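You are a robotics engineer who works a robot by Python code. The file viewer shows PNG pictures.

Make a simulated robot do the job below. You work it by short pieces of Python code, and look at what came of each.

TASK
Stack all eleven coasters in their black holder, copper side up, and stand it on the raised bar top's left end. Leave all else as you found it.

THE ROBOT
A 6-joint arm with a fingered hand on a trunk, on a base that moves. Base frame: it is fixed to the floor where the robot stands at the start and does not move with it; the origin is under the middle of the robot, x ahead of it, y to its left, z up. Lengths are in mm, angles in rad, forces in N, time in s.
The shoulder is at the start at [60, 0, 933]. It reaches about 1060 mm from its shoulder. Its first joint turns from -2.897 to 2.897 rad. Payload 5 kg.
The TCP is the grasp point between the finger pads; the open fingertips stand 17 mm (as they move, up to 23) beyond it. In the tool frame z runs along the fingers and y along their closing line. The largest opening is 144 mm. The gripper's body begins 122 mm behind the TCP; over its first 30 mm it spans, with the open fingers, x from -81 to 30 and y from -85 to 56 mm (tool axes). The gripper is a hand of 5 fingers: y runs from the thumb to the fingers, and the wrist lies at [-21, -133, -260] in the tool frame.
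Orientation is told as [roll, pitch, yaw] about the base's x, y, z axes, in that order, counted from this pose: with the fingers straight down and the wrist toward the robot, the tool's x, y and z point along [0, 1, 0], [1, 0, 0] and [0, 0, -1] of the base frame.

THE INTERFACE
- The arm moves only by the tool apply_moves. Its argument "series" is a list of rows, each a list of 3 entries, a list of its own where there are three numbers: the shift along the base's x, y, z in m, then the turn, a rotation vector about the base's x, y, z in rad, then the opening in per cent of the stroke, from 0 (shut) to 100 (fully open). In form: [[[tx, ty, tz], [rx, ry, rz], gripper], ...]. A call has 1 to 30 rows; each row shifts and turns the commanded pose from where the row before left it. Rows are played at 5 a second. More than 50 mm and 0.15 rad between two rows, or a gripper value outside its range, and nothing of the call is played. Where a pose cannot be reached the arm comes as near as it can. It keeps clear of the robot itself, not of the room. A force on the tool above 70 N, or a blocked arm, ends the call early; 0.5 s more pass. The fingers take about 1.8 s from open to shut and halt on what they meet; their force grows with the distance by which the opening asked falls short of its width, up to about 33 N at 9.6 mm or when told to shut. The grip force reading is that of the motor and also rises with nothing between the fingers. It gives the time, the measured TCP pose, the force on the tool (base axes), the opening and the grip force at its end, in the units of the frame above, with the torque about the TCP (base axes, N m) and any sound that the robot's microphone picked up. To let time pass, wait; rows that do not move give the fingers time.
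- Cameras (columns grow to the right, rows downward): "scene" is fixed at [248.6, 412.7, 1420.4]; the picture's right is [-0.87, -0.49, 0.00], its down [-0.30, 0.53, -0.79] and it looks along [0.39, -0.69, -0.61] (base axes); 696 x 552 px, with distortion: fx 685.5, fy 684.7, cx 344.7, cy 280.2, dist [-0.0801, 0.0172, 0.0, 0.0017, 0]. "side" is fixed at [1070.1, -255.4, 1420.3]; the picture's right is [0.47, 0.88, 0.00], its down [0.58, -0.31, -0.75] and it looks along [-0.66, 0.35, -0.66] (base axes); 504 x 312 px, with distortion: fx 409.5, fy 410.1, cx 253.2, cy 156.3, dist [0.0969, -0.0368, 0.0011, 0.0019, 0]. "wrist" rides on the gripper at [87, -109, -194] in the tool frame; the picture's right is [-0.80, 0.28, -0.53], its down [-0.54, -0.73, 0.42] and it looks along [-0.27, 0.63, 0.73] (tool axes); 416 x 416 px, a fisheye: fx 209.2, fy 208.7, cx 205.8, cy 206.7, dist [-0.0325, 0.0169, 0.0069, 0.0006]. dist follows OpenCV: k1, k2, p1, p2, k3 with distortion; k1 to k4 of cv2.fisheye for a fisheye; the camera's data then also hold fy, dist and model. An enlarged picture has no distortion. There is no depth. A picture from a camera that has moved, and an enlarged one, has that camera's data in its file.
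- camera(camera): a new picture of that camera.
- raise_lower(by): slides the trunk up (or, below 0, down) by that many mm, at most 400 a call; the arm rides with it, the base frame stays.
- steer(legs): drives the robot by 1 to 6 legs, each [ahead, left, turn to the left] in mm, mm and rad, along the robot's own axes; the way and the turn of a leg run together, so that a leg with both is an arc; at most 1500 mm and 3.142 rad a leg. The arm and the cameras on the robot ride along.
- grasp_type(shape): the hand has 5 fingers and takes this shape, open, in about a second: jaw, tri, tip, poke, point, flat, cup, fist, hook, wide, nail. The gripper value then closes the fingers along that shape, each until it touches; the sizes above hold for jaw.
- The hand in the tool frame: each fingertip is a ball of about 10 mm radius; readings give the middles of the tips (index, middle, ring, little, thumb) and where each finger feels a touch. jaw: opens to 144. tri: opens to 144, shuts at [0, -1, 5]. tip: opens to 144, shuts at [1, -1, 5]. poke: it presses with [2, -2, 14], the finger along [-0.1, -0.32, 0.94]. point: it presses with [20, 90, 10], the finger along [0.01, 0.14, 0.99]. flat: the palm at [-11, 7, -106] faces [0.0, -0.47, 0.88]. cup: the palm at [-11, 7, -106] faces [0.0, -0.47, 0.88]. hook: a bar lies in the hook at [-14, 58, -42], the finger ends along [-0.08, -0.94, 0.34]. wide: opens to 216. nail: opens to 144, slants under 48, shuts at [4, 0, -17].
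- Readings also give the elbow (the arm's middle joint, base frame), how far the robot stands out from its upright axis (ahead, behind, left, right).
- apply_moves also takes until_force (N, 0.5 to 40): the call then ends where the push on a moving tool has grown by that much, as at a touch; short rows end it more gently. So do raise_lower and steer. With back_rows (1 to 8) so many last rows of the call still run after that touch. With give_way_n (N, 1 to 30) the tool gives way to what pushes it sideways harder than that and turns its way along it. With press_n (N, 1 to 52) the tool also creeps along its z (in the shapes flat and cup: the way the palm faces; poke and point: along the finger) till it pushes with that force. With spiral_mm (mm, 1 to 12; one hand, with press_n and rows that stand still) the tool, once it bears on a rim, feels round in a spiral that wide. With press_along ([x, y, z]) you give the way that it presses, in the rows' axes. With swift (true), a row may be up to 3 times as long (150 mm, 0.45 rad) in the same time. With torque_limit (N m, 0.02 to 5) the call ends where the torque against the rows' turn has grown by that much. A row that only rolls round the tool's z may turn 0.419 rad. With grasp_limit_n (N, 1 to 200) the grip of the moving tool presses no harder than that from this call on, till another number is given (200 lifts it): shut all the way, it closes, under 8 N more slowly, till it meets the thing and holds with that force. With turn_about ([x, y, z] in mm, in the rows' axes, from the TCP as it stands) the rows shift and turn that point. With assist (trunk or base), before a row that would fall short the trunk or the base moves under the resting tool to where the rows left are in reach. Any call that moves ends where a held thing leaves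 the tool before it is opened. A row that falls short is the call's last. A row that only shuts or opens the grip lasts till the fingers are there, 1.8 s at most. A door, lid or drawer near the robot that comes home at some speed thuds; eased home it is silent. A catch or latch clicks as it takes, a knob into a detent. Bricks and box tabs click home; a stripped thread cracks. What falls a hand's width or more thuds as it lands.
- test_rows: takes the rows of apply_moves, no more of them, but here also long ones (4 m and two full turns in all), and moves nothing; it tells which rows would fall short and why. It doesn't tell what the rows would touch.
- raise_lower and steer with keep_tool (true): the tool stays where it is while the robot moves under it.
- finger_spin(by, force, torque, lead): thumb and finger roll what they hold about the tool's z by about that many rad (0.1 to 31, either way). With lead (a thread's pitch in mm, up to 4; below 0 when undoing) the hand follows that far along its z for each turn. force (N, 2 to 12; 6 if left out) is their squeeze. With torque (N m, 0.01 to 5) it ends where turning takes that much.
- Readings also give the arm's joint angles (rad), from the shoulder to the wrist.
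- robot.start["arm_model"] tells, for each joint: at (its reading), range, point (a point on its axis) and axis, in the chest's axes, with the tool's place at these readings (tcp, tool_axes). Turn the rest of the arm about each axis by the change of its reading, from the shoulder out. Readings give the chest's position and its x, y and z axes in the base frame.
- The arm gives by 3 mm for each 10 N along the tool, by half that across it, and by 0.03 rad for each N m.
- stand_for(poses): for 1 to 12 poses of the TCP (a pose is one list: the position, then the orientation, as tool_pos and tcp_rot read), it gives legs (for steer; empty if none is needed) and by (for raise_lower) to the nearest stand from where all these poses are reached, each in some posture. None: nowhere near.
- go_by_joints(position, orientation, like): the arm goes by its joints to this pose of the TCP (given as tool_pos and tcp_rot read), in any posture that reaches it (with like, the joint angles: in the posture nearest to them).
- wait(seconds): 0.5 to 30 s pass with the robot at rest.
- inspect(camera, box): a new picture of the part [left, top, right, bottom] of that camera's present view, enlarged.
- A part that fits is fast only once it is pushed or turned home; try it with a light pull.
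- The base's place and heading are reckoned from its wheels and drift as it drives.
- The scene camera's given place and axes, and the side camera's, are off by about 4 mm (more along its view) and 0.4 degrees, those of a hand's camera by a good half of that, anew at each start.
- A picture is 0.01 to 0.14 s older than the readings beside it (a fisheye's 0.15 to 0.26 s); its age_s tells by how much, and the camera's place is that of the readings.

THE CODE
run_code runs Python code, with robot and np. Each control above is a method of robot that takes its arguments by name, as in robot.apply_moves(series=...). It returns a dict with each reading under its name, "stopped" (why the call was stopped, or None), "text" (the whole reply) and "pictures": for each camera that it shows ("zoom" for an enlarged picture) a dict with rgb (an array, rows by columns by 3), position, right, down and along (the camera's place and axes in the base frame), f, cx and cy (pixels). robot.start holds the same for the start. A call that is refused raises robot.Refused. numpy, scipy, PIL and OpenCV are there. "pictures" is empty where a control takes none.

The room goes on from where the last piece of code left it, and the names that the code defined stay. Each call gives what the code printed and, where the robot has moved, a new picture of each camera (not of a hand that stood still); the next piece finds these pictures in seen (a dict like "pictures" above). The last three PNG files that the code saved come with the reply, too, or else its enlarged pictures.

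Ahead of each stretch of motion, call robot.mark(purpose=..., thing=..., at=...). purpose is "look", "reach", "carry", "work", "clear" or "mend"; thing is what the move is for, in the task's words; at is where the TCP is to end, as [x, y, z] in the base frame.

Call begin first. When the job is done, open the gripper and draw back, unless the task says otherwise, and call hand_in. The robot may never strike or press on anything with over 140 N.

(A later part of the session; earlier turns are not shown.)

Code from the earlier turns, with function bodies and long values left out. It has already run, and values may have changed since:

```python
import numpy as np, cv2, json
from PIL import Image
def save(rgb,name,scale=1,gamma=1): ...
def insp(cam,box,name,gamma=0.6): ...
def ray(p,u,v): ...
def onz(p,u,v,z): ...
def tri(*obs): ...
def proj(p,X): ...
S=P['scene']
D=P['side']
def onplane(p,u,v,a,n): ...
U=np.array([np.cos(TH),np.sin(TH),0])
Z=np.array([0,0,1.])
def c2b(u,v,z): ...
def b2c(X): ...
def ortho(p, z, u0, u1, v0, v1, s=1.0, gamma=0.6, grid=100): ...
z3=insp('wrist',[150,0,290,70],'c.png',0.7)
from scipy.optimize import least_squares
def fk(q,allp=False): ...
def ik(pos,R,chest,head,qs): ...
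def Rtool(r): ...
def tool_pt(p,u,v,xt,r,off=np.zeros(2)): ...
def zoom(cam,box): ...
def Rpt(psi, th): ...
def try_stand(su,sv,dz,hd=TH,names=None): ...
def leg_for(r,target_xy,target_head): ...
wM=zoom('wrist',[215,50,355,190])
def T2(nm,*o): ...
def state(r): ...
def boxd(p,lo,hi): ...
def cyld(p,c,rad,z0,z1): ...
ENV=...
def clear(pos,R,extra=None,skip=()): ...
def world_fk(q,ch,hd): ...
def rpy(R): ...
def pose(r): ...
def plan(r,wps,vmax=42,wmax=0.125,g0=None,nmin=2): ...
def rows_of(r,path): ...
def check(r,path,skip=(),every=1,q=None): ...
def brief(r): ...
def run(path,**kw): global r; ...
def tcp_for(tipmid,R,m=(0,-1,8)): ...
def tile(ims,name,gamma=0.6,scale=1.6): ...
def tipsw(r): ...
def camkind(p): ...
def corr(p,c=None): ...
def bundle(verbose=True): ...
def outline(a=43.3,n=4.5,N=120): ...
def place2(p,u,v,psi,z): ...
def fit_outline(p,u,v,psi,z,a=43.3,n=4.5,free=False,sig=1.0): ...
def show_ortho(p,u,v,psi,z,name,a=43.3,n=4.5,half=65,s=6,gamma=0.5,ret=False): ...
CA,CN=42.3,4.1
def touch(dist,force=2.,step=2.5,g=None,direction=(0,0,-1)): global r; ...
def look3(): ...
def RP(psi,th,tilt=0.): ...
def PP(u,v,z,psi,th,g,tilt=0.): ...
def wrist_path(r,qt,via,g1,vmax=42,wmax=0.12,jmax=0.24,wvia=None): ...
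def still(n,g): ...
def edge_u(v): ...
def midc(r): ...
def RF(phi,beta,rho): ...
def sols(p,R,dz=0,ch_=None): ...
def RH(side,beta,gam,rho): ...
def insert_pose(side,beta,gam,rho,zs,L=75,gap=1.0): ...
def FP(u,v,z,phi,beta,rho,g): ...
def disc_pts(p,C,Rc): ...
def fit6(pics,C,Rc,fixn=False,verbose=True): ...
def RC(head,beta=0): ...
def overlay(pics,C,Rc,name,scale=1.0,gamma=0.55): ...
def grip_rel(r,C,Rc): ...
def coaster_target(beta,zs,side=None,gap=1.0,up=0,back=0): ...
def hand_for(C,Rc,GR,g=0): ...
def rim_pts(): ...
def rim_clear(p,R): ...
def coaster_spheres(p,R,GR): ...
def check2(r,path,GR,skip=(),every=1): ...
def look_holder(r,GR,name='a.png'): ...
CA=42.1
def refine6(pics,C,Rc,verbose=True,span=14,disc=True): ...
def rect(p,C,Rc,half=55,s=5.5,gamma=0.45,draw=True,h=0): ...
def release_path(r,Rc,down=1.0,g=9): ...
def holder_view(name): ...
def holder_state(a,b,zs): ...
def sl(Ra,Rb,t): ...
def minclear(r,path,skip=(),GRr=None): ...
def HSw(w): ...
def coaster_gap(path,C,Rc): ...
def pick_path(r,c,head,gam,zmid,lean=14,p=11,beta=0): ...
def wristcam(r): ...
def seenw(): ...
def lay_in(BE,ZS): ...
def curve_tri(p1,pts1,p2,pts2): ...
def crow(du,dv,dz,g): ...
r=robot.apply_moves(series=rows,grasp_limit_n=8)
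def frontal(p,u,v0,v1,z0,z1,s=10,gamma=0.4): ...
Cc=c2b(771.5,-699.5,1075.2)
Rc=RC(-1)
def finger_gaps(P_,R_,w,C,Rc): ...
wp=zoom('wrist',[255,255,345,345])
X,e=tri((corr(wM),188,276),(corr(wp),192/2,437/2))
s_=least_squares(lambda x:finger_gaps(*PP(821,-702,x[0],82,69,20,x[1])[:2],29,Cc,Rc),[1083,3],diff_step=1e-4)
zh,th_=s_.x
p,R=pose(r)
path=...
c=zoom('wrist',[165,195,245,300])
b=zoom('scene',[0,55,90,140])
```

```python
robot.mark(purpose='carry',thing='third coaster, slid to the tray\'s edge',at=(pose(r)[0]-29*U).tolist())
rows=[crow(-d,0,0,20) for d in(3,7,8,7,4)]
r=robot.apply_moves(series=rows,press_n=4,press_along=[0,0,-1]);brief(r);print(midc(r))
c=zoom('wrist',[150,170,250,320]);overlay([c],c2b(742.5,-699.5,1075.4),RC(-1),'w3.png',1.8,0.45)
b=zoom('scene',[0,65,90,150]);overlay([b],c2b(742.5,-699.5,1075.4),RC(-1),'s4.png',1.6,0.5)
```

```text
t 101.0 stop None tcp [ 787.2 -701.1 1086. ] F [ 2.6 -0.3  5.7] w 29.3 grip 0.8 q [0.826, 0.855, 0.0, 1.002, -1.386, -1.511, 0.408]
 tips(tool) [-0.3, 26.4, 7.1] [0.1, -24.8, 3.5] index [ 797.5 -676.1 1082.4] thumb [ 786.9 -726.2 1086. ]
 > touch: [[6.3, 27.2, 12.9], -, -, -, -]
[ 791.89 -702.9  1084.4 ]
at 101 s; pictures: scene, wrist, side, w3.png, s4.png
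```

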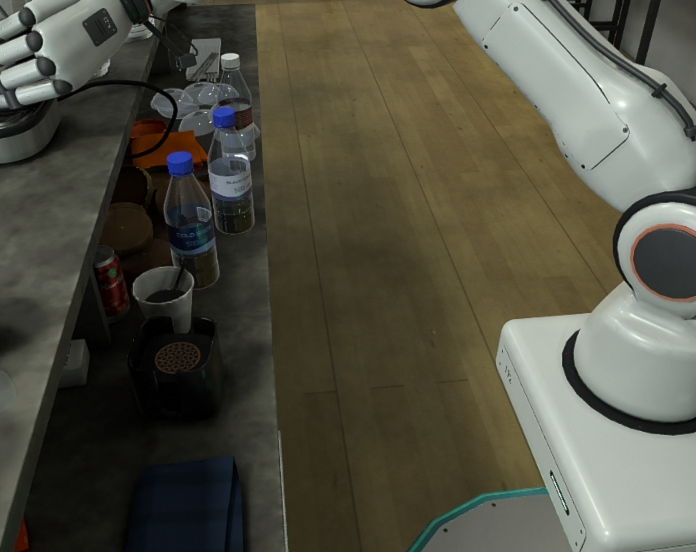

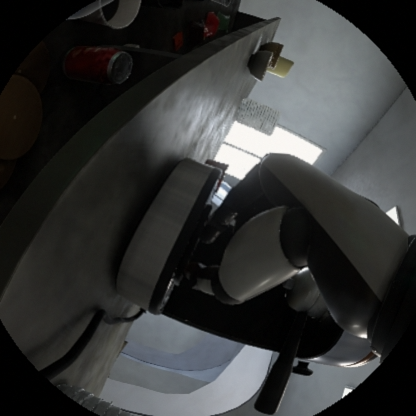

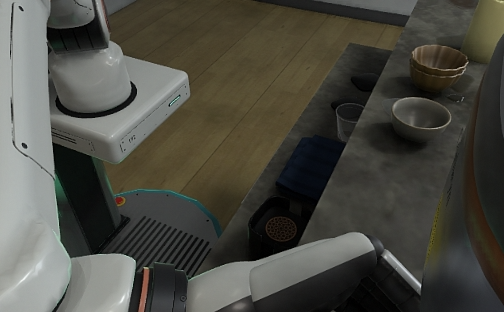

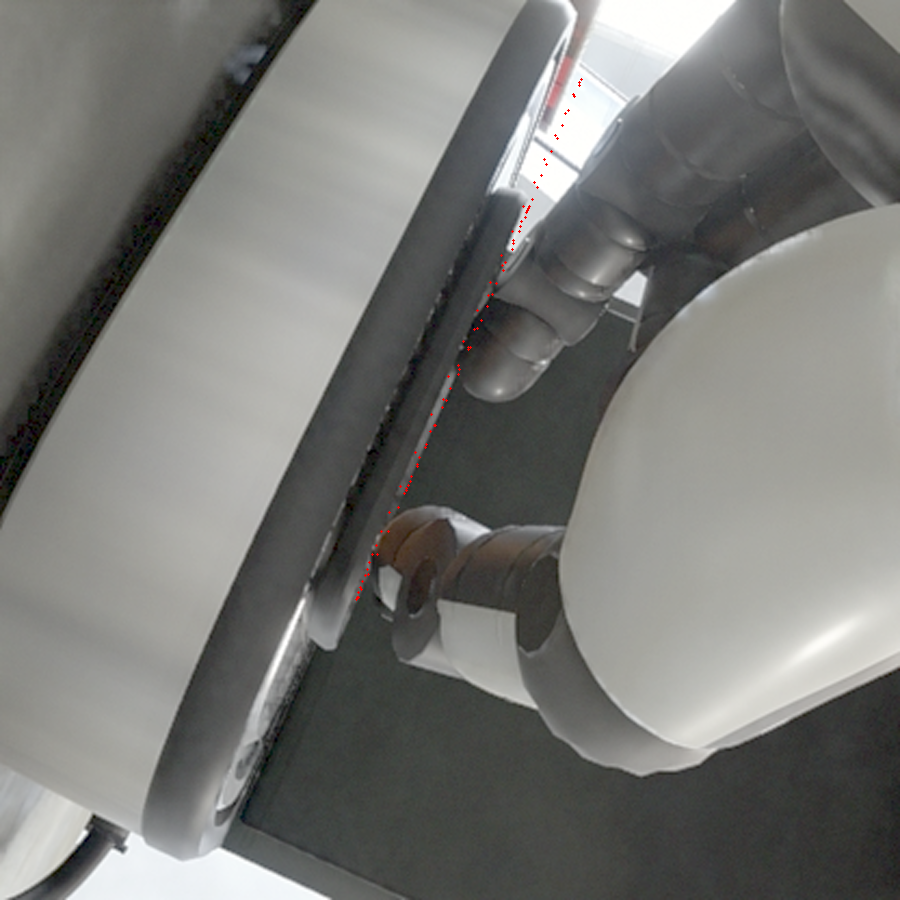

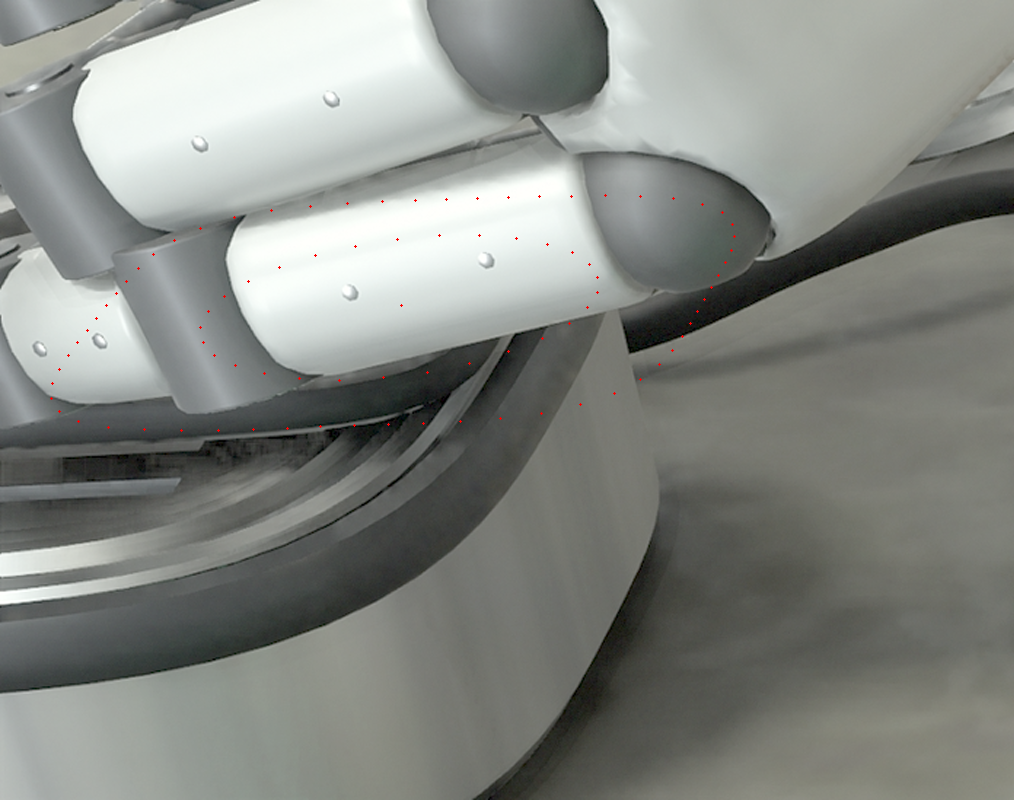

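```python
ims=[]
overlay([c,b],c2b(771.5,-699.5,1075.4),RC(-1),'w4.png',1.5,0.45)
def contact_pose(C,Rc,psi,th,w,gap,z,tilt):
    """index ball beside the outline point whose normal is the closing axis"""
    o,nn=outline(CA,CN,720);y=RP(psi,th,0)[:,1];k=np.argmax((nn@Rc[:,:2].T)@y);pt=C+Rc[:,:2]@o[k]
    R=RP(psi,th,tilt);ball=pt+y*(8.3+gap);ball[2]=z
    return (ball-R@HSw(w)[0,:3],R,w/1.44),pt
HS=HSw(112)
for psi in(15,20,25,30):
    P_,pt=contact_pose(Cc,Rc,psi,76,112,5,1078,2.0)
    print(psi,b2c(pt).round(0),b2c(P_[0]+HS[:2,:3]@P_[1].T).round(0).tolist(),sols(P_[0],P_[1]),clear(P_[0],P_[1],skip=('mbase',)))
```

```text
15 [ 812. -673. 1075.] [[825.0, -670.0, 1078.0], [699.0, -701.0, 1083.0]] [array([ 0.37,  0.46,  1.75,  0.78, -0.58, -1.81]), array([ 0.37,  0.46,  1.75, -2.65,  0.58,  1.04])] [('wand', (7, 11)), ('bar', (24, 25)), ('mback', (28, 0))]
20 [ 812. -671. 1075.] [[824.0, -666.0, 1078.0], [701.0, -709.0, 1083.0]] [array([ 0.41,  0.44,  1.78,  0.5 , -0.53, -1.61])] [('wand', (9, 11)), ('mback', (29, 0)), ('bar', (37, 25))]
25 [ 811. -669. 1075.] [[823.0, -664.0, 1078.0], [704.0, -717.0, 1083.0]] [array([ 0.46,  0.43,  1.79,  0.19, -0.51, -1.37])] [('wand', (12, 11)), ('mback', (30, 0)), ('bar', (49, 25))]
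30 [ 810. -668. 1075.] [[822.0, -661.0, 1078.0], [708.0, -725.0, 1083.0]] [array([ 0.51,  0.43,  1.8 , -0.12, -0.52, -1.12])] [('wand', (15, 11)), ('mback', (32, 0)), ('b1', (41, 25))]
at 101 s; pictures: w4.png
```

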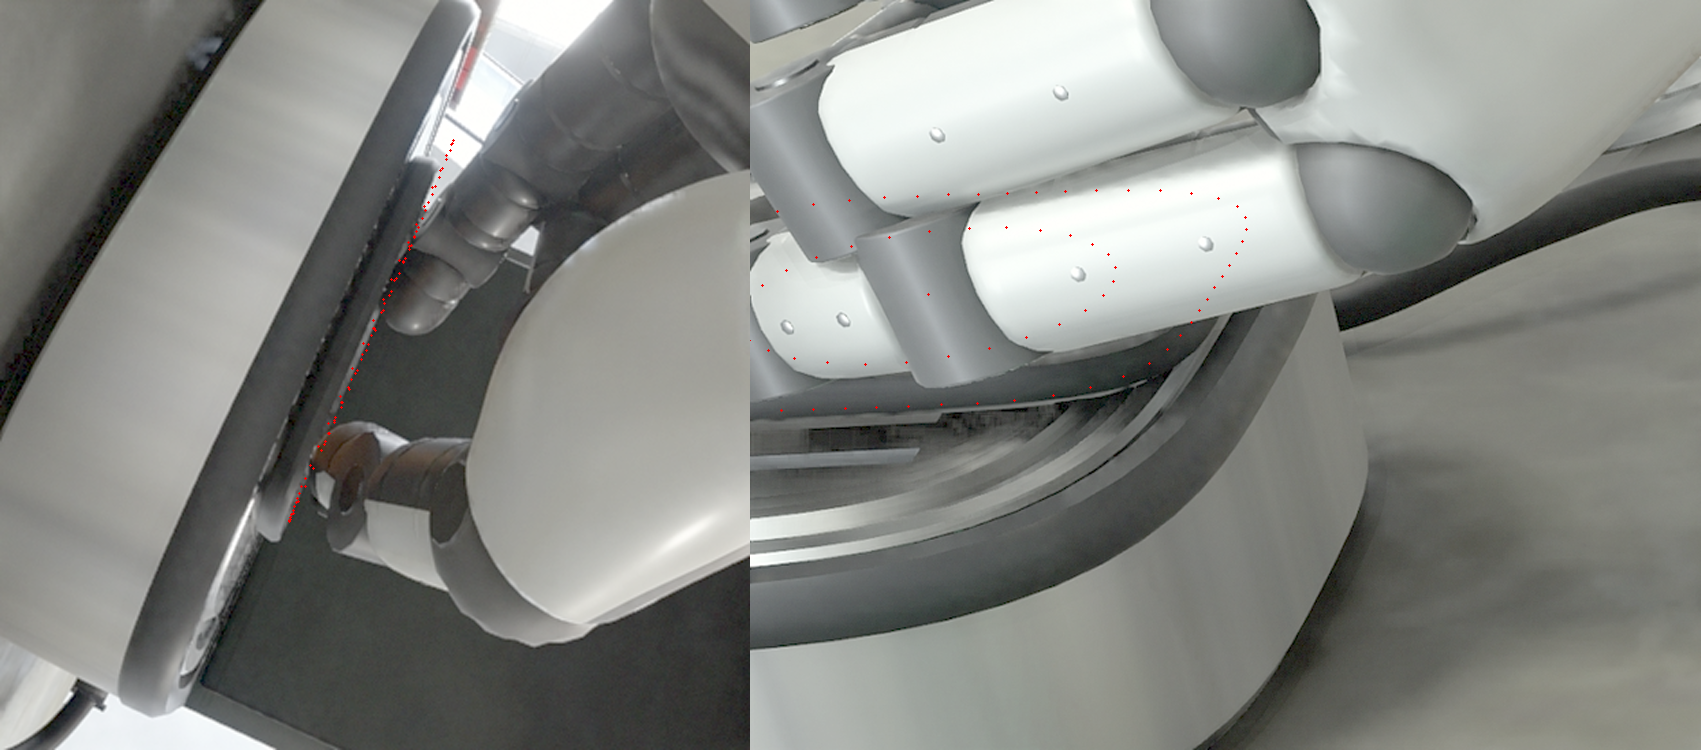

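```python
for cam,ref in(('scene',S),('side',D)):
    print(cam,proj(corr(ref),c2b(772,-702,1075)))
x,y=proj(corr(S),c2b(772,-702,1075))[0]
a=zoom('scene',[max(0,x-70),max(0,y-70),x+70,y+70])
w=robot.camera(camera='wrist')['pictures']['wrist']
x,y=proj(corr(w),c2b(772,-702,1075))[0];print(x,y)
b=zoom('wrist',[max(0,x-80),max(0,y-80),min(416,x+80),min(416,y+80)])
tile([a,b],'a.png',0.5,1.3)
save(w['rgb'],'b.png',2,0.6)
```

```text
scene [[11.43 97.89]]
side [[411.55 430.92]]
196.7769852031085 245.63810295486877
at 101 s; pictures: a.png, b.png
```

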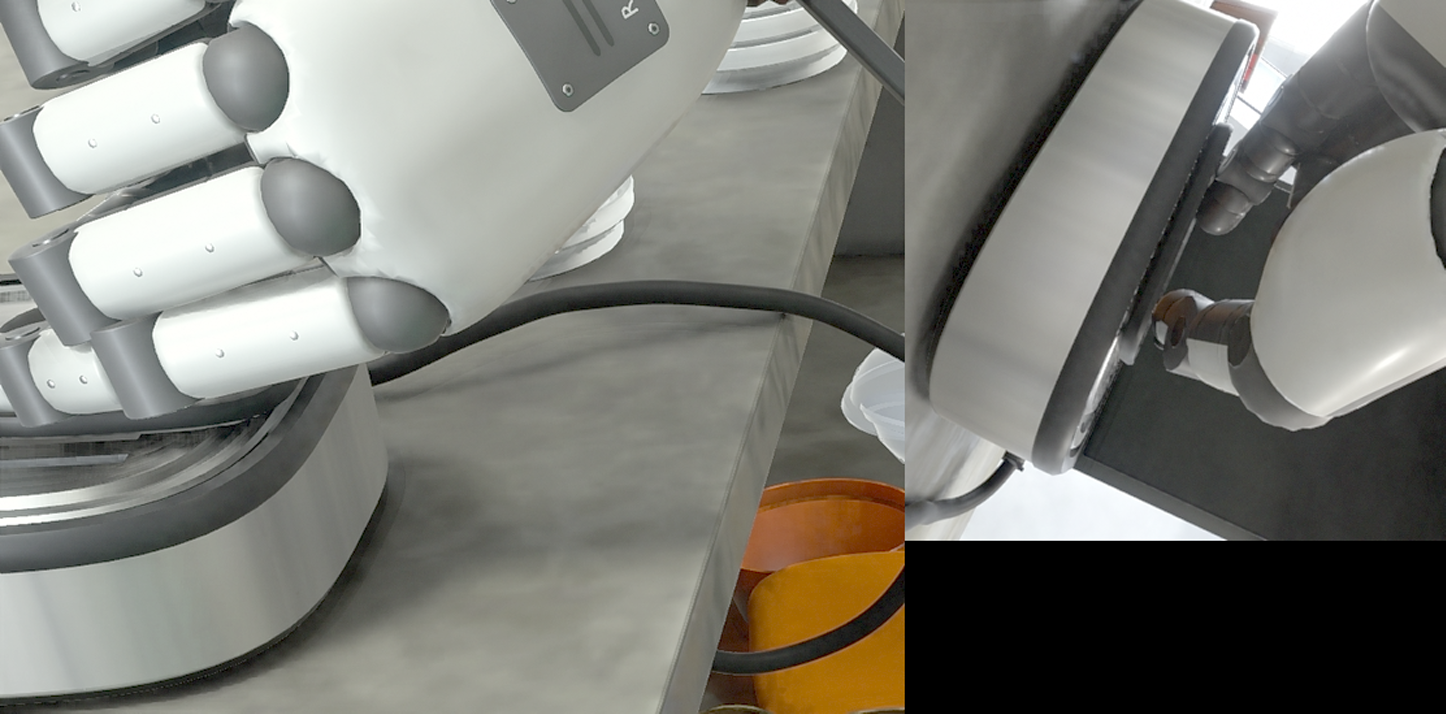

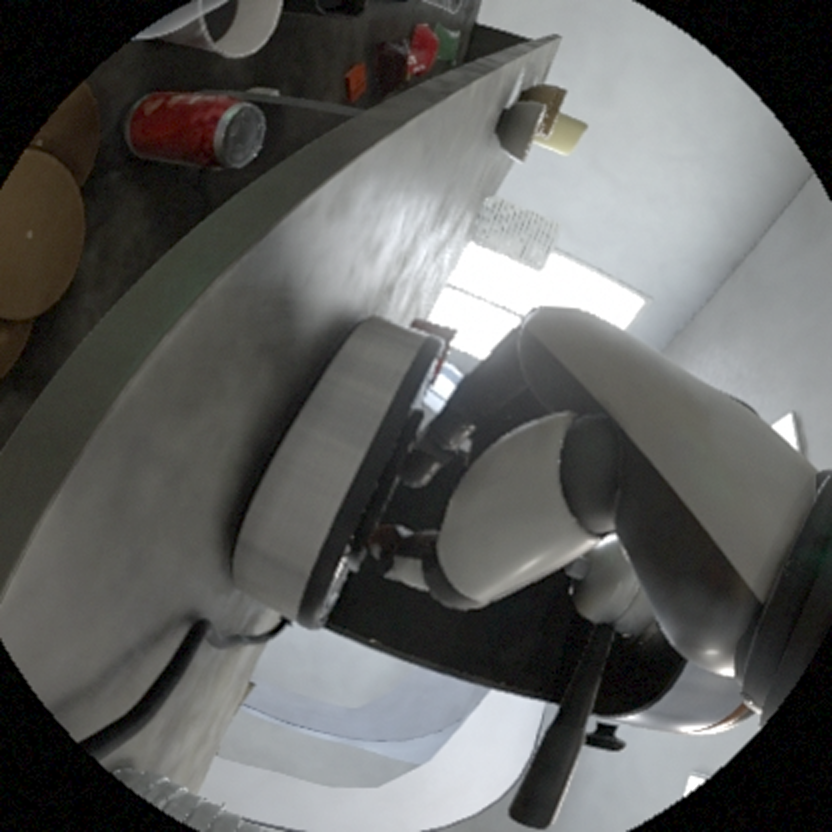

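```python
Cc=c2b(772,-702,1075.3);Rc=RC(-1)
HS=HSw(112)
for psi in(10,15,20,25,30,35,40):
  for th in (70,76):
    cp,pt=contact_pose(Cc,Rc,psi,th,112,4,1078,2.0)
    ch,hd,q=state(r);qq,e=ik(cp[0],cp[1],ch,hd,[0.51,0.43,0,1.8,-0.12,-0.52,-1.12]);_,_,arm=world_fk(qq,ch,hd)
    sp=b2c(cp[0]+HS[:,:3]@cp[1].T)
    print(psi,th,b2c(cp[0]).round(0),'pt',b2c(pt).round(0),qq[[0,1,3,4,5,6]].round(2),round(e,1),clear(cp[0],cp[1],arm,('mbase',)),finger_gaps(cp[0],cp[1],112,Cc,Rc).round(1),'thumb',sp[1].round(0))
```

```text
10 70 [ 761. -682. 1082.] pt [ 813. -679. 1075.] [ 0.34  0.47  1.66  1.16 -0.51 -2.11] 0.0 [('wand', (11, 13)), ('mback', (28, 0)), ('bar', (33, 25))] [ 3.5 23.1] thumb [ 697. -697. 1083.]
10 76 [ 761. -682. 1081.] pt [ 813. -679. 1075.] [ 0.33  0.5   1.7   1.02 -0.65 -1.96] 0.0 [('wand', (7, 13)), ('bar', (13, 25)), ('mback', (28, 0))] [ 3.4 23. ] thumb [ 697. -697. 1083.]
15 70 [ 761. -683. 1082.] pt [ 813. -676. 1075.] [ 0.38  0.45  1.7   0.88 -0.43 -1.94] 0.0 [('wand', (13, 11)), ('mback', (29, 0)), ('bar', (42, 25))] [ 3.6 21.6] thumb [ 698. -704. 1083.]
15 76 [ 761. -683. 1081.] pt [ 813. -676. 1075.] [ 0.37  0.47  1.74  0.78 -0.58 -1.81] 0.0 [('wand', (9, 11)), ('bar', (25, 25)), ('mback', (29, 0))] [ 3.5 21.6] thumb [ 698. -704. 1083.]
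20 70 [ 761. -686. 1082.] pt [ 812. -673. 1075.] [ 0.42  0.43  1.73  0.52 -0.36 -1.67] 0.0 [('wand', (14, 11)), ('mback', (30, 0)), ('pf', (44, 13))] [ 3.6 19.3] thumb [ 700. -712. 1083.]
20 76 [ 761. -686. 1081.] pt [ 812. -673. 1075.] [ 0.41  0.45  1.78  0.5  -0.53 -1.61] 0.0 [('wand', (11, 11)), ('mback', (30, 0)), ('bar', (37, 25))] [ 3.5 19.3] thumb [ 700. -712. 1083.]
25 70 [ 762. -689. 1082.] pt [ 811. -672. 1075.] [ 0.47  0.42  1.74  0.09 -0.34 -1.3 ] 0.0 [('wand', (16, 11)), ('mback', (31, 0)), ('pf', (44, 13))] [ 3.6 16.5] thumb [ 704. -720. 1083.]
25 76 [ 762. -688. 1081.] pt [ 811. -672. 1075.] [ 0.46  0.44  1.79  0.19 -0.51 -1.37] 0.0 [('wand', (14, 11)), ('mback', (31, 0)), ('bar', (49, 25))] [ 3.5 16.5] thumb [ 703. -720. 1083.]
30 70 [ 763. -691. 1082.] pt [ 811. -670. 1075.] [ 0.52  0.42  1.75 -0.32 -0.37 -0.93] 0.0 [('wand', (18, 11)), ('mback', (32, 0)), ('pf', (44, 13))] [ 3.7 13.6] thumb [ 707. -728. 1083.]
30 76 [ 762. -691. 1081.] pt [ 811. -670. 1075.] [ 0.51  0.43  1.8  -0.12 -0.52 -1.12] 0.0 [('wand', (17, 11)), ('mback', (32, 0)), ('b1', (39, 25))] [ 3.6 13.5] thumb [ 707. -728. 1083.]
35 70 [ 764. -694. 1082.] pt [ 810. -669. 1075.] [ 0.56  0.43  1.73 -0.65 -0.43 -0.63] 0.0 [('wand', (21, 11)), ('mback', (33, 0)), ('pf', (44, 13))] [ 3.6 10.8] thumb [ 712. -735. 1083.]
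35 76 [ 764. -694. 1081.] pt [ 810. -669. 1075.] [ 0.56  0.44  1.79 -0.39 -0.57 -0.88] 0.0 [('wand', (21, 11)), ('b1', (26, 25)), ('mback', (33, 0))] [ 3.5 10.8] thumb [ 712. -735. 1083.]
40 70 [ 765. -697. 1082.] pt [ 809. -668. 1075.] [ 0.61  0.44  1.71 -0.87 -0.53 -0.42] 0.0 [('wand', (24, 11)), ('mback', (35, 0)), ('pf', (43, 13))] [3.6 8.9] thumb [ 717. -742. 1083.]
40 76 [ 765. -697. 1081.] pt [ 809. -668. 1075.] [ 0.61  0.45  1.76 -0.61 -0.64 -0.68] 0.0 [('b1', (20, 25)), ('wand', (25, 11)), ('mback', (35, 0))] [3.5 8.8] thumb [ 717. -742. 1083.]
at 101 s; pictures: none, as the robot has not moved
```

```python
def HSd(w):
    s=HSw(w);ex=[]
    for i,j in((2,3),(3,4),(9,17),(11,16),(13,15),(9,10),(11,12),(13,14),(5,6),(6,7),(15,18),(18,19)):
        for t in(.25,.5,.75): ex.append(s[i]*(1-t)+s[j]*t)
    return np.vstack([s,ex])
def rear_pose(C,Rc,psi,th,w,gap,z,tilt,off):
    o,nn=outline(CA,CN,720);k=np.argmin(np.abs(o[:,1]-off)+1000*(o[:,0]<0));pt=C+Rc[:,:2]@o[k];n=Rc[:,:2]@nn[k]
    R=RP(psi,th,tilt);ball=pt+n*(8.3+gap);ball[2]=z
    return (ball-R@HSw(w)[0,:3],R,w/1.44)
HS=HSd(112)
for off in(0,10,20):
 for psi in(10,15,20,25):
  for th in (52,60,68):
    cp=rear_pose(Cc,Rc,psi,th,112,0,1077.7,2.0,off)
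    ch,hd,q=state(r);qq,e=ik(cp[0],cp[1],ch,hd,[0.4,0.43,0,1.7,0.8,-0.52,-1.8]);_,_,arm=world_fk(qq,ch,hd)
    s=HSw(112);o,_=outline(CA,CN,400);pts=np.vstack([np.c_[o*k,np.zeros(400)] for k in(1,.9,.8,.7)])@Rc.T+Cc
    t=np.linspace(0,1,6)[:,None];sp=s[0]*(1-t)+s[2]*t;c_=cp[0]+sp[:,:3]@cp[1].T
    gp=np.linalg.norm(c_[:,None]-pts[None],axis=2).min(1)-sp[:,3]
    print(off,psi,th,qq[[0,1,3,4,5,6]].round(2),round(e,1),clear(cp[0],cp[1],arm,('mbase',)),gp.round(1))
```

```text
0 10 52 [ 0.44  0.48  1.5   2.07 -0.26 -3.  ] 9.7 [('pf', (-7, 15)), ('wand', (1, 17)), ('mhead', (4, 62))] [-0.1 -0.8 -0.7  0.2  1.6  3.2]
0 10 60 [ 0.42  0.48  1.54  1.63 -0.29 -2.63] 0.0 [('wand', (3, 35)), ('pf', (9, 41)), ('spout', (16, 39))] [-0.1 -1.2 -1.6 -1.4 -0.7  0.4]
0 10 68 [ 0.39  0.49  1.62  1.16 -0.43 -2.16] 0.0 [('wand', (2, 35)), ('pf', (25, 40)), ('spout', (28, 13))] [-0.1 -1.5 -2.5 -3.1 -3.  -2.6]
0 15 52 [ 0.48  0.47  1.54  1.94 -0.12 -3.  ] 14.9 [('pf', (-9, 15)), ('spout', (2, 40)), ('mhead', (7, 61))] [-0.1 -1.1 -1.1 -0.1  1.3  3.2]
0 15 60 [ 0.46  0.47  1.56  1.45 -0.16 -2.57] 0.0 [('pf', (8, 41)), ('wand', (10, 35)), ('spout', (15, 39))] [-0.1 -1.5 -2.1 -1.8 -0.9  0.4]
0 15 68 [ 0.44  0.47  1.65  0.83 -0.33 -1.94] 0.0 [('wand', (10, 35)), ('pf', (24, 40)), ('spout', (27, 13))] [-0.1 -1.8 -3.1 -3.6 -3.3 -2.6]
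0 20 52 [ 0.53  0.49  1.46  0.22  0.19 -1.5 ] 0.0 [('pf', (-10, 15)), ('spout', (1, 40)), ('mhead', (8, 61))] [-0.1 -1.3 -1.4 -0.4  1.3  3.3]
0 20 60 [ 0.51  0.46  1.57  0.52 -0.04 -1.76] 0.0 [('pf', (6, 41)), ('spout', (13, 39)), ('wand', (17, 35))] [-0.1 -1.7 -2.5 -2.1 -1.   0.5]
0 20 68 [ 0.48  0.46  1.66  0.36 -0.27 -1.55] 0.0 [('wand', (17, 35)), ('pf', (23, 41)), ('spout', (26, 13))] [-0.1 -2.1 -3.5 -3.9 -3.4 -2.5]
0 25 52 [ 0.57  0.49  1.45  0.66  0.27 -2.03] 0.0 [('pf', (-12, 15)), ('spout', (-1, 40)), ('mhead', (10, 61))] [-0.1 -1.6 -1.7 -0.6  1.3  3.2]
0 25 60 [ 0.55  0.47  1.56  1.63  0.12 -3.  ] 1.7 [('pf', (5, 41)), ('spout', (12, 39)), ('mhead', (24, 60))] [-0.1 -2.  -2.8 -2.3 -0.9  0.4]
0 25 68 [ 0.53  0.46  1.66 -0.21 -0.27 -1.05] 0.0 [('pf', (22, 41)), ('wand', (25, 35)), ('spout', (25, 13))] [-0.1 -2.4 -3.9 -4.1 -3.1 -2.6]
10 10 52 [ 0.42  0.47  1.51  2.08 -0.27 -3.  ] 8.3 [('pf', (0, 41)), ('wand', (0, 17)), ('mhead', (4, 62))] [-0.1 -0.8 -0.5  0.4  1.8  3.5]
10 10 60 [ 0.4   0.47  1.56  1.62 -0.31 -2.6 ] 0.0 [('wand', (0, 35)), ('pf', (16, 40)), ('mhead', (19, 62))] [-0.1 -1.1 -1.4 -1.1 -0.3  0.8]
10 10 68 [ 0.38  0.48  1.63  1.18 -0.44 -2.16] 0.0 [('wand', (1, 34)), ('mback', (31, 0)), ('pf', (31, 40))] [-0.1 -1.4 -2.3 -2.7 -2.5 -2. ]
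10 15 52 [ 0.46  0.46  1.55  1.95 -0.14 -3.  ] 13.7 [('pf', (-2, 41)), ('mhead', (7, 61)), ('wand', (7, 35))] [-0.1 -1.  -0.9  0.   1.5  3.2]
10 15 60 [ 0.45  0.46  1.58  1.44 -0.18 -2.54] 0.0 [('wand', (7, 35)), ('pf', (15, 41)), ('mhead', (21, 61))] [-0.1 -1.4 -1.9 -1.6 -0.7  0.4]
10 15 68 [ 0.42  0.46  1.66  0.87 -0.35 -1.96] 0.0 [('wand', (8, 34)), ('pf', (29, 40)), ('mback', (31, 0))] [-0.1 -1.8 -2.9 -3.3 -3.1 -2.5]
10 20 52 [ 0.51  0.47  1.48  0.15  0.18 -1.42] 0.0 [('pf', (-3, 41)), ('mhead', (8, 61)), ('spout', (8, 39))] [-0.1 -1.3 -1.3 -0.3  1.3  3.2]
10 20 60 [ 0.49  0.45  1.59  0.73 -0.05 -1.95] 0.0 [('pf', (13, 41)), ('wand', (14, 35)), ('spout', (21, 39))] [-0.1 -1.7 -2.3 -2.  -1.   0.4]
10 20 68 [ 0.47  0.45  1.68  0.42 -0.28 -1.6 ] 0.0 [('wand', (14, 34)), ('pf', (28, 40)), ('mback', (31, 0))] [-0.1 -2.1 -3.4 -3.7 -3.4 -2.6]
10 25 52 [ 0.55  0.48  1.47  0.65  0.25 -2.01] 0.0 [('pf', (-4, 41)), ('spout', (6, 39)), ('mhead', (10, 61))] [-0.1 -1.5 -1.6 -0.5  1.3  3.3]
10 25 60 [ 0.53  0.45  1.59 -1.2  -0.11 -0.06] 0.0 [('pf', (11, 41)), ('spout', (19, 39)), ('wand', (21, 35))] [-0.1 -1.9 -2.7 -2.2 -1.   0.6]
10 25 68 [ 0.52  0.45  1.68 -0.14 -0.27 -1.11] 0.0 [('wand', (21, 34)), ('pf', (27, 40)), ('spout', (30, 13))] [-0.1 -2.4 -3.8 -4.  -3.3 -2.3]
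20 10 52 [ 0.41  0.46  1.52  2.1  -0.29 -3.  ] 6.8 [('wand', (-2, 35)), ('mhead', (4, 62)), ('pf', (9, 41))] [-0.1 -0.4  0.2  1.4  3.1  5.2]
20 10 60 [ 0.39  0.46  1.58  1.61 -0.33 -2.58] 0.0 [('wand', (-1, 34)), ('mhead', (19, 62)), ('pf', (23, 40))] [-0.1 -0.7 -0.6  0.2  1.4  3.1]
20 10 68 [ 0.36  0.47  1.65  1.2  -0.46 -2.16] 0.0 [('wand', (-1, 34)), ('mback', (31, 0)), ('pf', (37, 39))] [-0.1 -1.  -1.3 -1.1 -0.2  1.2]
20 15 52 [ 0.45  0.44  1.57  1.97 -0.15 -3.  ] 12.4 [('wand', (4, 35)), ('pf', (6, 41)), ('mhead', (7, 61))] [-0.1 -0.7 -0.3  0.9  2.5  4.4]
20 15 60 [ 0.43  0.44  1.6   1.43 -0.19 -2.52] 0.0 [('wand', (5, 34)), ('mhead', (21, 61)), ('pf', (21, 40))] [-0.1 -1.  -1.1 -0.5  0.6  2.2]
20 15 68 [ 0.4   0.45  1.68  0.9  -0.36 -1.97] 0.0 [('wand', (5, 34)), ('mback', (31, 0)), ('pf', (35, 39))] [-0.1 -1.3 -2.  -1.9 -1.2 -0. ]
20 20 52 [ 0.5   0.46  1.51  0.07  0.17 -1.33] 0.0 [('pf', (4, 41)), ('mhead', (8, 61)), ('wand', (10, 35))] [-0.1 -0.9 -0.7  0.4  2.   3.8]
20 20 60 [ 0.47  0.44  1.61  0.85 -0.07 -2.05] 0.0 [('wand', (10, 34)), ('pf', (20, 40)), ('mhead', (23, 60))] [-0.1 -1.3 -1.6 -1.1 -0.1  1.3]
20 20 68 [ 0.45  0.44  1.7   0.47 -0.29 -1.64] 0.0 [('wand', (11, 34)), ('mback', (31, 0)), ('pf', (34, 39))] [-0.1 -1.7 -2.5 -2.7 -2.2 -1.2]
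20 25 52 [ 0.54  0.46  1.49  0.63  0.23 -1.97] 0.0 [('pf', (2, 41)), ('mhead', (10, 61)), ('spout', (14, 39))] [-0.1 -1.2 -1.1 -0.   1.6  3.4]
20 25 60 [ 0.52  0.44  1.61 -1.06 -0.1  -0.2 ] 0.0 [('wand', (16, 34)), ('pf', (18, 40)), ('mhead', (24, 60))] [-0.1 -1.6 -2.1 -1.6 -0.6  0.7]
20 25 68 [ 0.5   0.43  1.7  -0.07 -0.28 -1.17] 0.0 [('wand', (17, 34)), ('mback', (31, 0)), ('pf', (33, 39))] [-0.1 -2.  -3.1 -3.3 -2.9 -2. ]
at 101 s; pictures: none, as the robot has not moved
```

```python
p,R=pose(r)
cp,pt=contact_pose(Cc,Rc,25,74,112,4.5,1077.7,2.0)
Rm=RP(55,73,1)
wps=[(p+Z*7,R,24),((p+cp[0])/2+Z*10,Rm,55),(cp[0]+Z*10,cp[1],cp[2]),(cp[0]+Z*3,cp[1],cp[2])]
path=plan(r,wps,vmax=20,wmax=0.10)
ch,hd,q=state(r)
for P_,R_,g in path:
    HS=HSd(g*1.44);q,e=ik(P_,R_,ch,hd,q);_,_,arm=world_fk(q,ch,hd)
    print(b2c(P_).round(0),round(g),q[[0,1,3,4,5,6]].round(2),round(e,1),clear(P_,R_,arm,('mbase',)),finger_gaps(P_,R_,g*1.44,Cc,Rc).round(1))
```

```text
[ 787. -701. 1093.] 28 [ 0.82  0.84  1.03 -1.38 -1.49  0.4 ] 0.0 [('pf', (29, 50)), ('spout', (37, 50)), ('wand', (41, 9))] [4.6 7.1]
[ 784. -700. 1093.] 35 [ 0.81  0.75  1.18 -1.36 -1.36  0.28] 0.0 [('pf', (31, 50)), ('wand', (38, 9)), ('spout', (40, 50))] [5.  7.5]
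[ 782. -698. 1094.] 40 [ 0.79  0.68  1.31 -1.32 -1.23  0.18] 0.0 [('pf', (33, 50)), ('wand', (35, 9)), ('spout', (43, 50))] [5.5 7.6]
[ 780. -697. 1094.] 45 [ 0.77  0.62  1.42 -1.27 -1.12  0.07] 0.0 [('wand', (31, 9)), ('pf', (35, 50)), ('mhead', (46, 57))] [5.8 7.5]
[ 777. -696. 1094.] 50 [ 0.75  0.57  1.52 -1.2  -1.   -0.03] 0.0 [('wand', (28, 9)), ('pf', (37, 49)), ('mhead', (46, 57))] [6.5 7.4]
[ 775. -695. 1094.] 55 [ 0.72  0.52  1.59 -1.11 -0.89 -0.14] 0.0 [('wand', (25, 9)), ('pf', (38, 49)), ('b1', (41, 25))] [7.7 7.1]
[ 772. -694. 1094.] 58 [ 0.68  0.48  1.66 -1.01 -0.77 -0.25] 0.0 [('wand', (22, 9)), ('pf', (38, 49)), ('b1', (40, 25))] [8.4 7.1]
[ 770. -692. 1094.] 62 [ 0.64  0.45  1.7  -0.88 -0.66 -0.39] 0.0 [('wand', (19, 9)), ('pf', (39, 49)), ('b1', (40, 25))] [8.6 7.2]
[ 768. -691. 1093.] 65 [ 0.59  0.43  1.74 -0.7  -0.56 -0.58] 0.0 [('wand', (17, 9)), ('mback', (39, 0)), ('pf', (40, 48))] [8.6 7.8]
[ 766. -690. 1093.] 68 [ 0.55  0.42  1.76 -0.45 -0.48 -0.82] 0.0 [('wand', (15, 9)), ('mback', (37, 0)), ('pf', (40, 48))] [ 8.4 10.4]
[ 764. -689. 1093.] 71 [ 0.5   0.41  1.77 -0.12 -0.44 -1.11] 0.0 [('wand', (13, 33)), ('mback', (34, 0)), ('pf', (41, 48))] [ 8.3 14.7]
[ 762. -688. 1091.] 78 [ 0.46  0.42  1.77  0.16 -0.43 -1.36] 0.0 [('wand', (10, 33)), ('mback', (30, 0)), ('pf', (42, 48))] [ 8.7 19.8]
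[ 762. -688. 1084.] 78 [ 0.46  0.43  1.77  0.16 -0.45 -1.36] 0.0 [('wand', (11, 33)), ('mback', (30, 0)), ('pf', (47, 48))] [ 5.  16.9]
at 101 s; pictures: none, as the robot has not moved
```

```python
robot.mark(purpose='mend',thing='coaster on the drip tray',at=cp[0].tolist())
run(path)
print(b2c(r['contact_force']))
touch(7,force=1.5,step=1.4)
print(r['touch'],r['ft_torque'])
```

```text
t 104.1 stop None tcp [ 759.7 -686.3 1080.4] F [-0.4 -0.5  1.1] w 112.9 grip 0.0 q [0.466, 0.419, 0.0, 1.777, 0.148, -0.431, -1.349]
 tips(tool) [0.4, 66.6, 5.8] [-0.4, -68.4, 4.0] index [ 822.3 -663.1 1075.9] thumb [ 699.4 -718.8 1082.2]
 > touch: [[9.0, 66.0, 8.4], -, -, -, -]
[-0.35 -0.48  1.1 ]
t 105.3 stop stopped in row 4: the force on the tool changed by as much as was asked; the commanded pose now lies on the row's line, as far along as the tool got tcp [ 762.2 -688.7 1081.4] F [-1.2  0.5  2.5] w 112.8 grip 0.1 q [0.466, 0.422, 0.0, 1.775, 0.145, -0.436, -1.34]
 tips(tool) [0.4, 66.6, 5.8] [-0.4, -68.4, 4.0] index [ 824.7 -665.5 1077. ] thumb [ 701.9 -721.2 1083. ]
 > touch: [[8.4, 66.5, 7.9], -, -, -, -]
 > stopped in row 4: the force on the tool changed by as much as was asked; the commanded pose now lies on the row's line, as far along as the tool got
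[[8.4, 66.5, 7.9], None, None, None, None] [0.12, -0.04, 0.02]
at 105 s; pictures: scene, wrist, side
```

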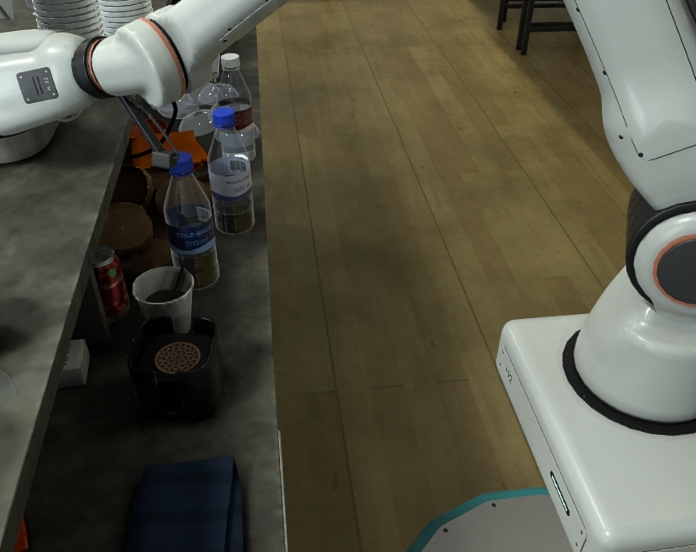

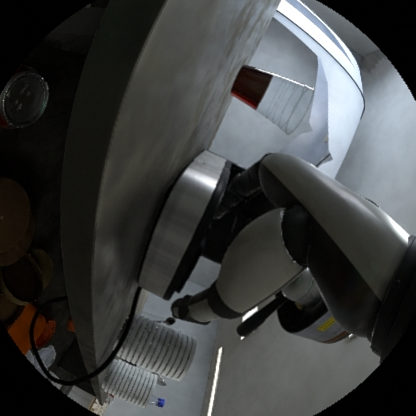

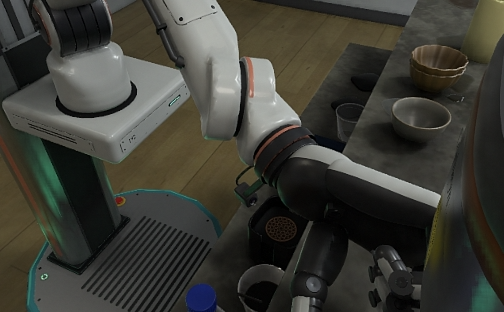

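```python
robot.mark(purpose='work',thing='coaster on the drip tray',at=(np.array(r['tool_pos'])+c2b(-34,-15,0)).tolist())
touch(18,force=10,step=3,direction=c2b(-0.915,-0.403,0))
print(r['touch'],r['ft_torque'])
w=robot.camera(camera='wrist')['pictures']['wrist']
x,y=proj(corr(w),c2b(750,-702,1075))[0]
b=zoom('wrist',[max(0,x-70),max(0,y-70),min(416,x+70),min(416,y+70)])
save(b['rgb'],'b.png',2,0.5)
```

```text
t 107.0 stop None tcp [ 745.6 -693.7 1080.9] F [5.5 1.1 2.1] w 115.0 grip 0.0 q [0.492, 0.396, 0.0, 1.815, 0.082, -0.456, -1.278]
 tips(tool) [0.2, 71.0, 5.4] [-0.4, -68.4, 4.0] index [ 812.  -668.2 1076.8] thumb [ 685.4 -726.3 1082.4]
 > touch: [[3.1, 65.1, 6.3], -, -, -, -]
[[3.1, 65.1, 6.3], None, None, None, None] [0.17, -0.08, -0.01]
at 107 s; pictures: scene, wrist, side, b.png
```

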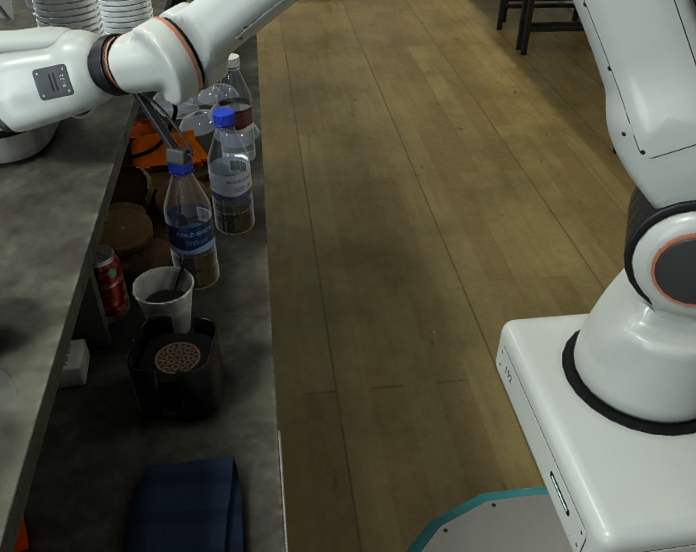

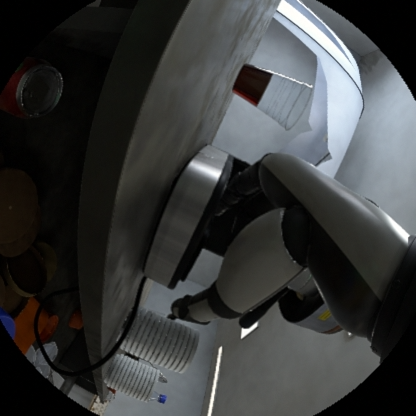

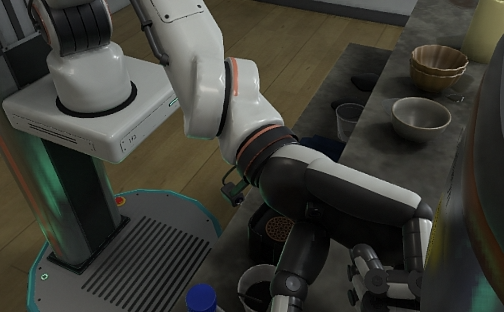

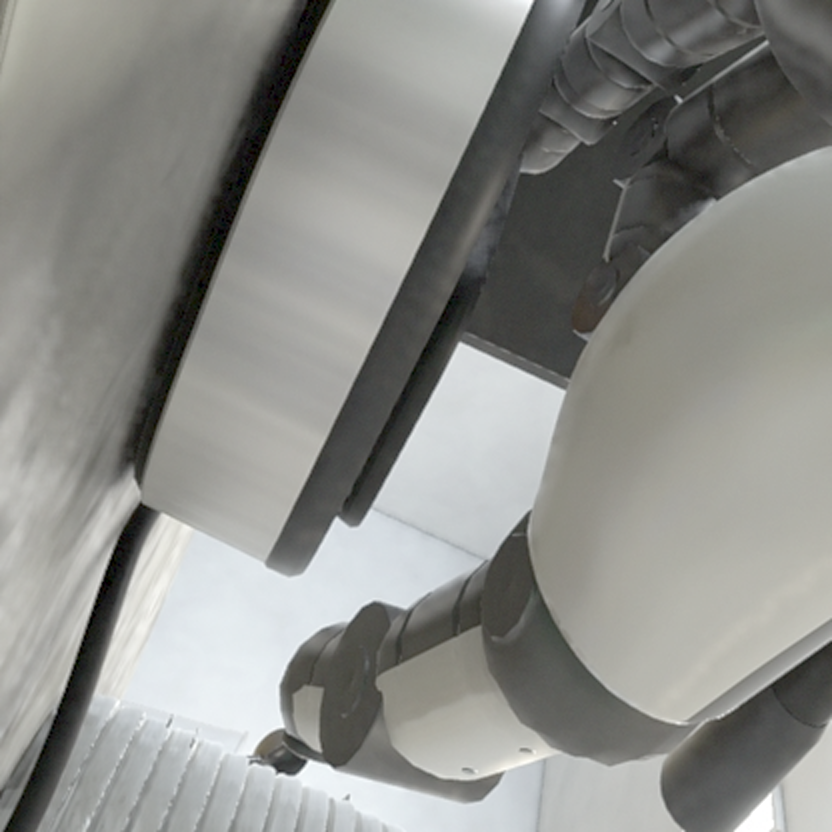

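```python
def drawC(p,cands,name,scale=2,gamma=0.45,ret=False):
    im=cv2.resize((255*(p['rgb']/255.)**gamma).astype(np.uint8),None,fx=scale,fy=scale,interpolation=cv2.INTER_CUBIC)
    o,_=outline(CA,CN,90)
    for (C,R_),col in zip(cands,[(255,0,0),(0,255,0),(0,255,255),(255,255,0)]):
        for h in(0,-6.4):
            for x,y in proj(corr(p),C+o@R_[:,:2].T+h*R_[:,2]): cv2.circle(im,(int(round((x+.5)*scale)),int(round((y+.5)*scale))),1,col,-1)
    if ret: return im
    Image.fromarray(im).save(name)
from PIL import Image
x,y=proj(corr(w),c2b(745,-702,1075))[0]
b=zoom('wrist',[x-42,y-48,x+42,y+36])
drawC(b,[(Cc,Rc),(c2b(765,-705,1075.3),RC(-1))],'a.png',scale=2.5)
save(b['rgb'],'b.png',2.5,0.4)
print(b2c(w['position']))
```

```text
[ 556.99 -550.17 1056.3 ]
at 107 s; pictures: a.png, b.png
```

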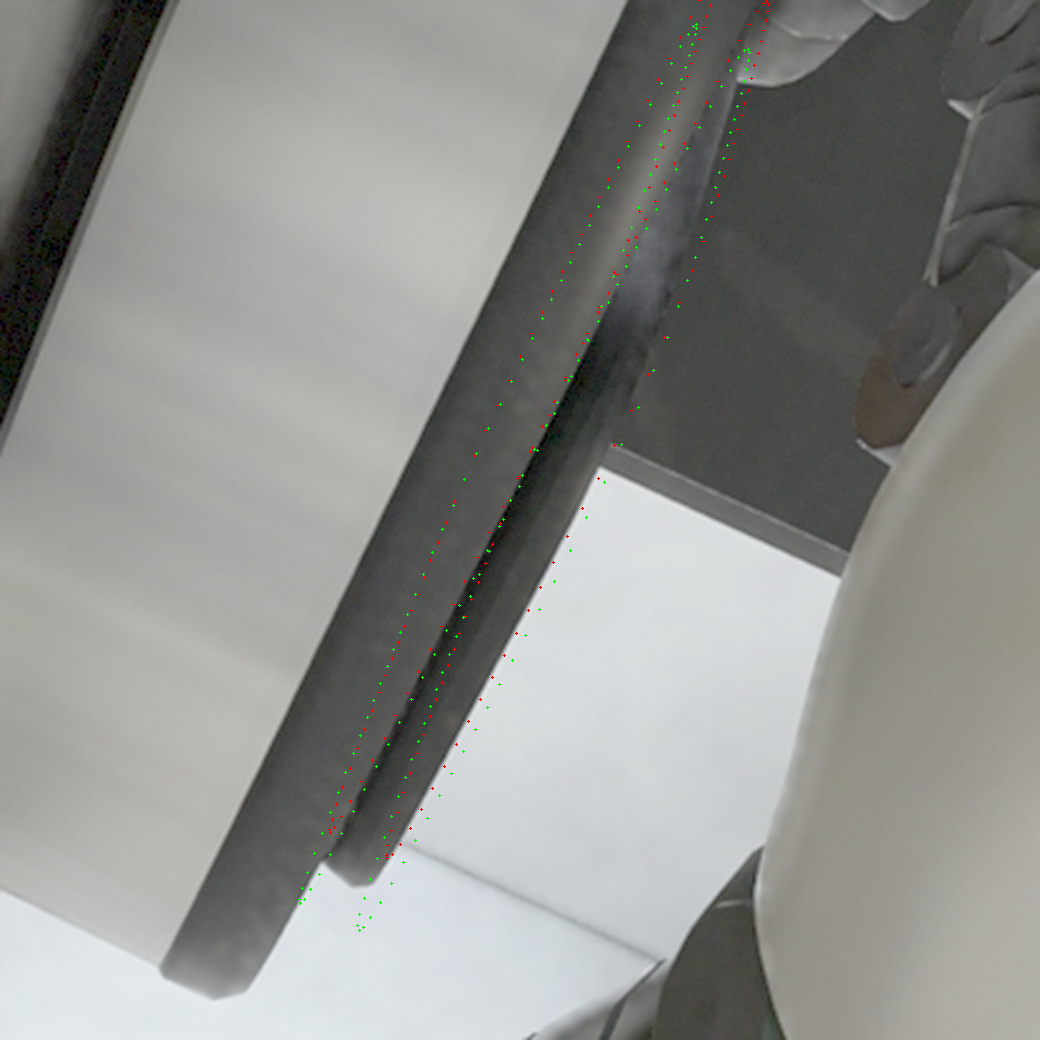

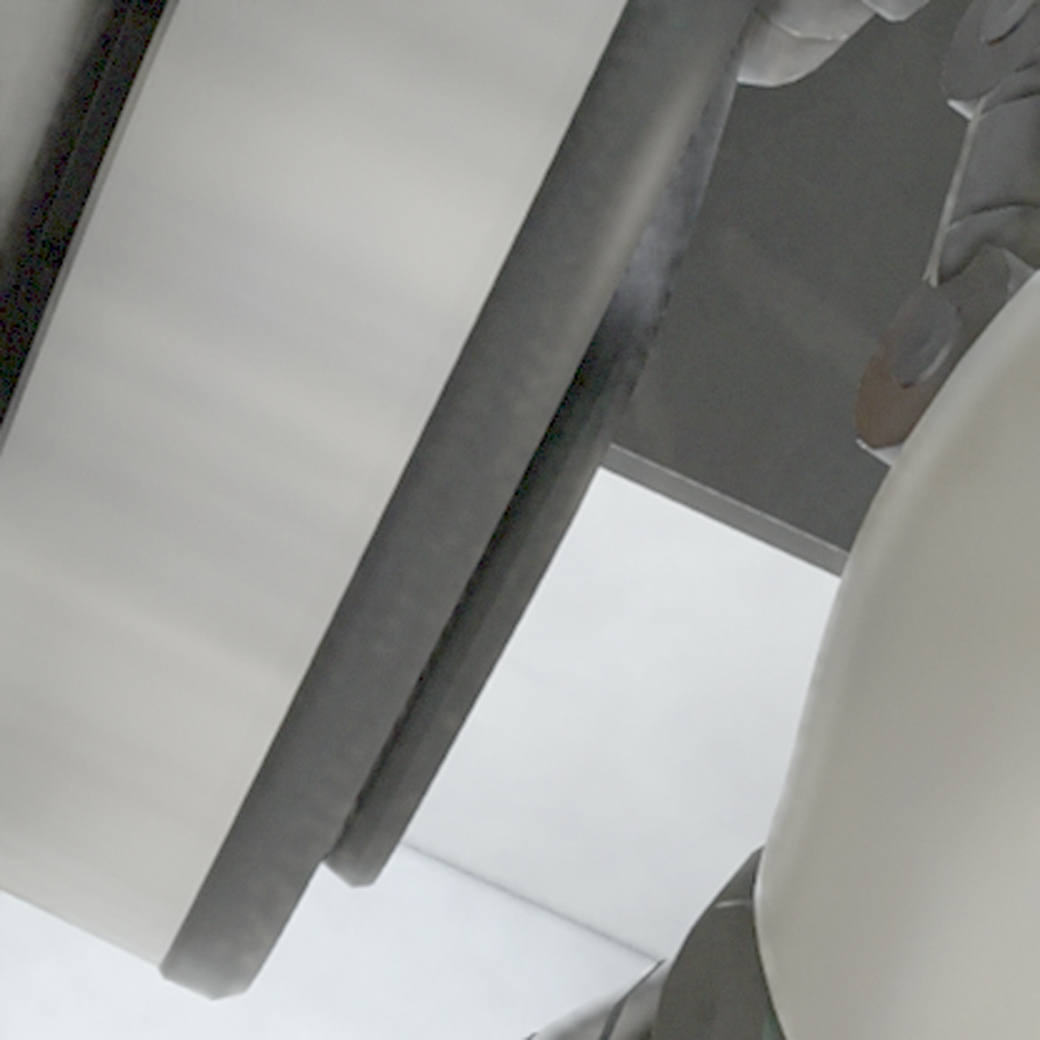

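```python
touch(12,force=5.5,step=2.4,direction=c2b(-0.96,-0.28,0))
print(r['touch'],r['ft_torque'])
w=robot.camera(camera='wrist')['pictures']['wrist']
x,y=proj(corr(w),c2b(745,-702,1075))[0]
b=zoom('wrist',[x-42,y-48,x+42,y+36])
drawC(b,[(Cc,Rc),(c2b(765,-705,1075.3),RC(-1))],'a.png',scale=2.5)
```

```text
t 108.2 stop stopped in row 3: the force on the tool changed by as much as was asked; the commanded pose now lies on the row's line, as far along as the tool got tcp [ 747.5 -694.2 1081.3] F [11.3  3.   1.3] w 111.7 grip 0.1 q [0.49, 0.396, 0.0, 1.815, 0.08, -0.459, -1.274]
 tips(tool) [0.0, 68.1, 5.4] [-0.4, -68.4, 4.0] index [ 811.2 -669.8 1077.7] thumb [ 687.4 -727.  1082.7]
 > touch: [[2.0, 62.2, 6.3], -, -, -, -]
 > stopped in row 3: the force on the tool changed by as much as was asked; the commanded pose now lies on the row's line, as far along as the tool got
[[2.0, 62.2, 6.3], None, None, None, None] [0.14, -0.07, -0.06]
at 108 s; pictures: scene, wrist, side, a.png
```

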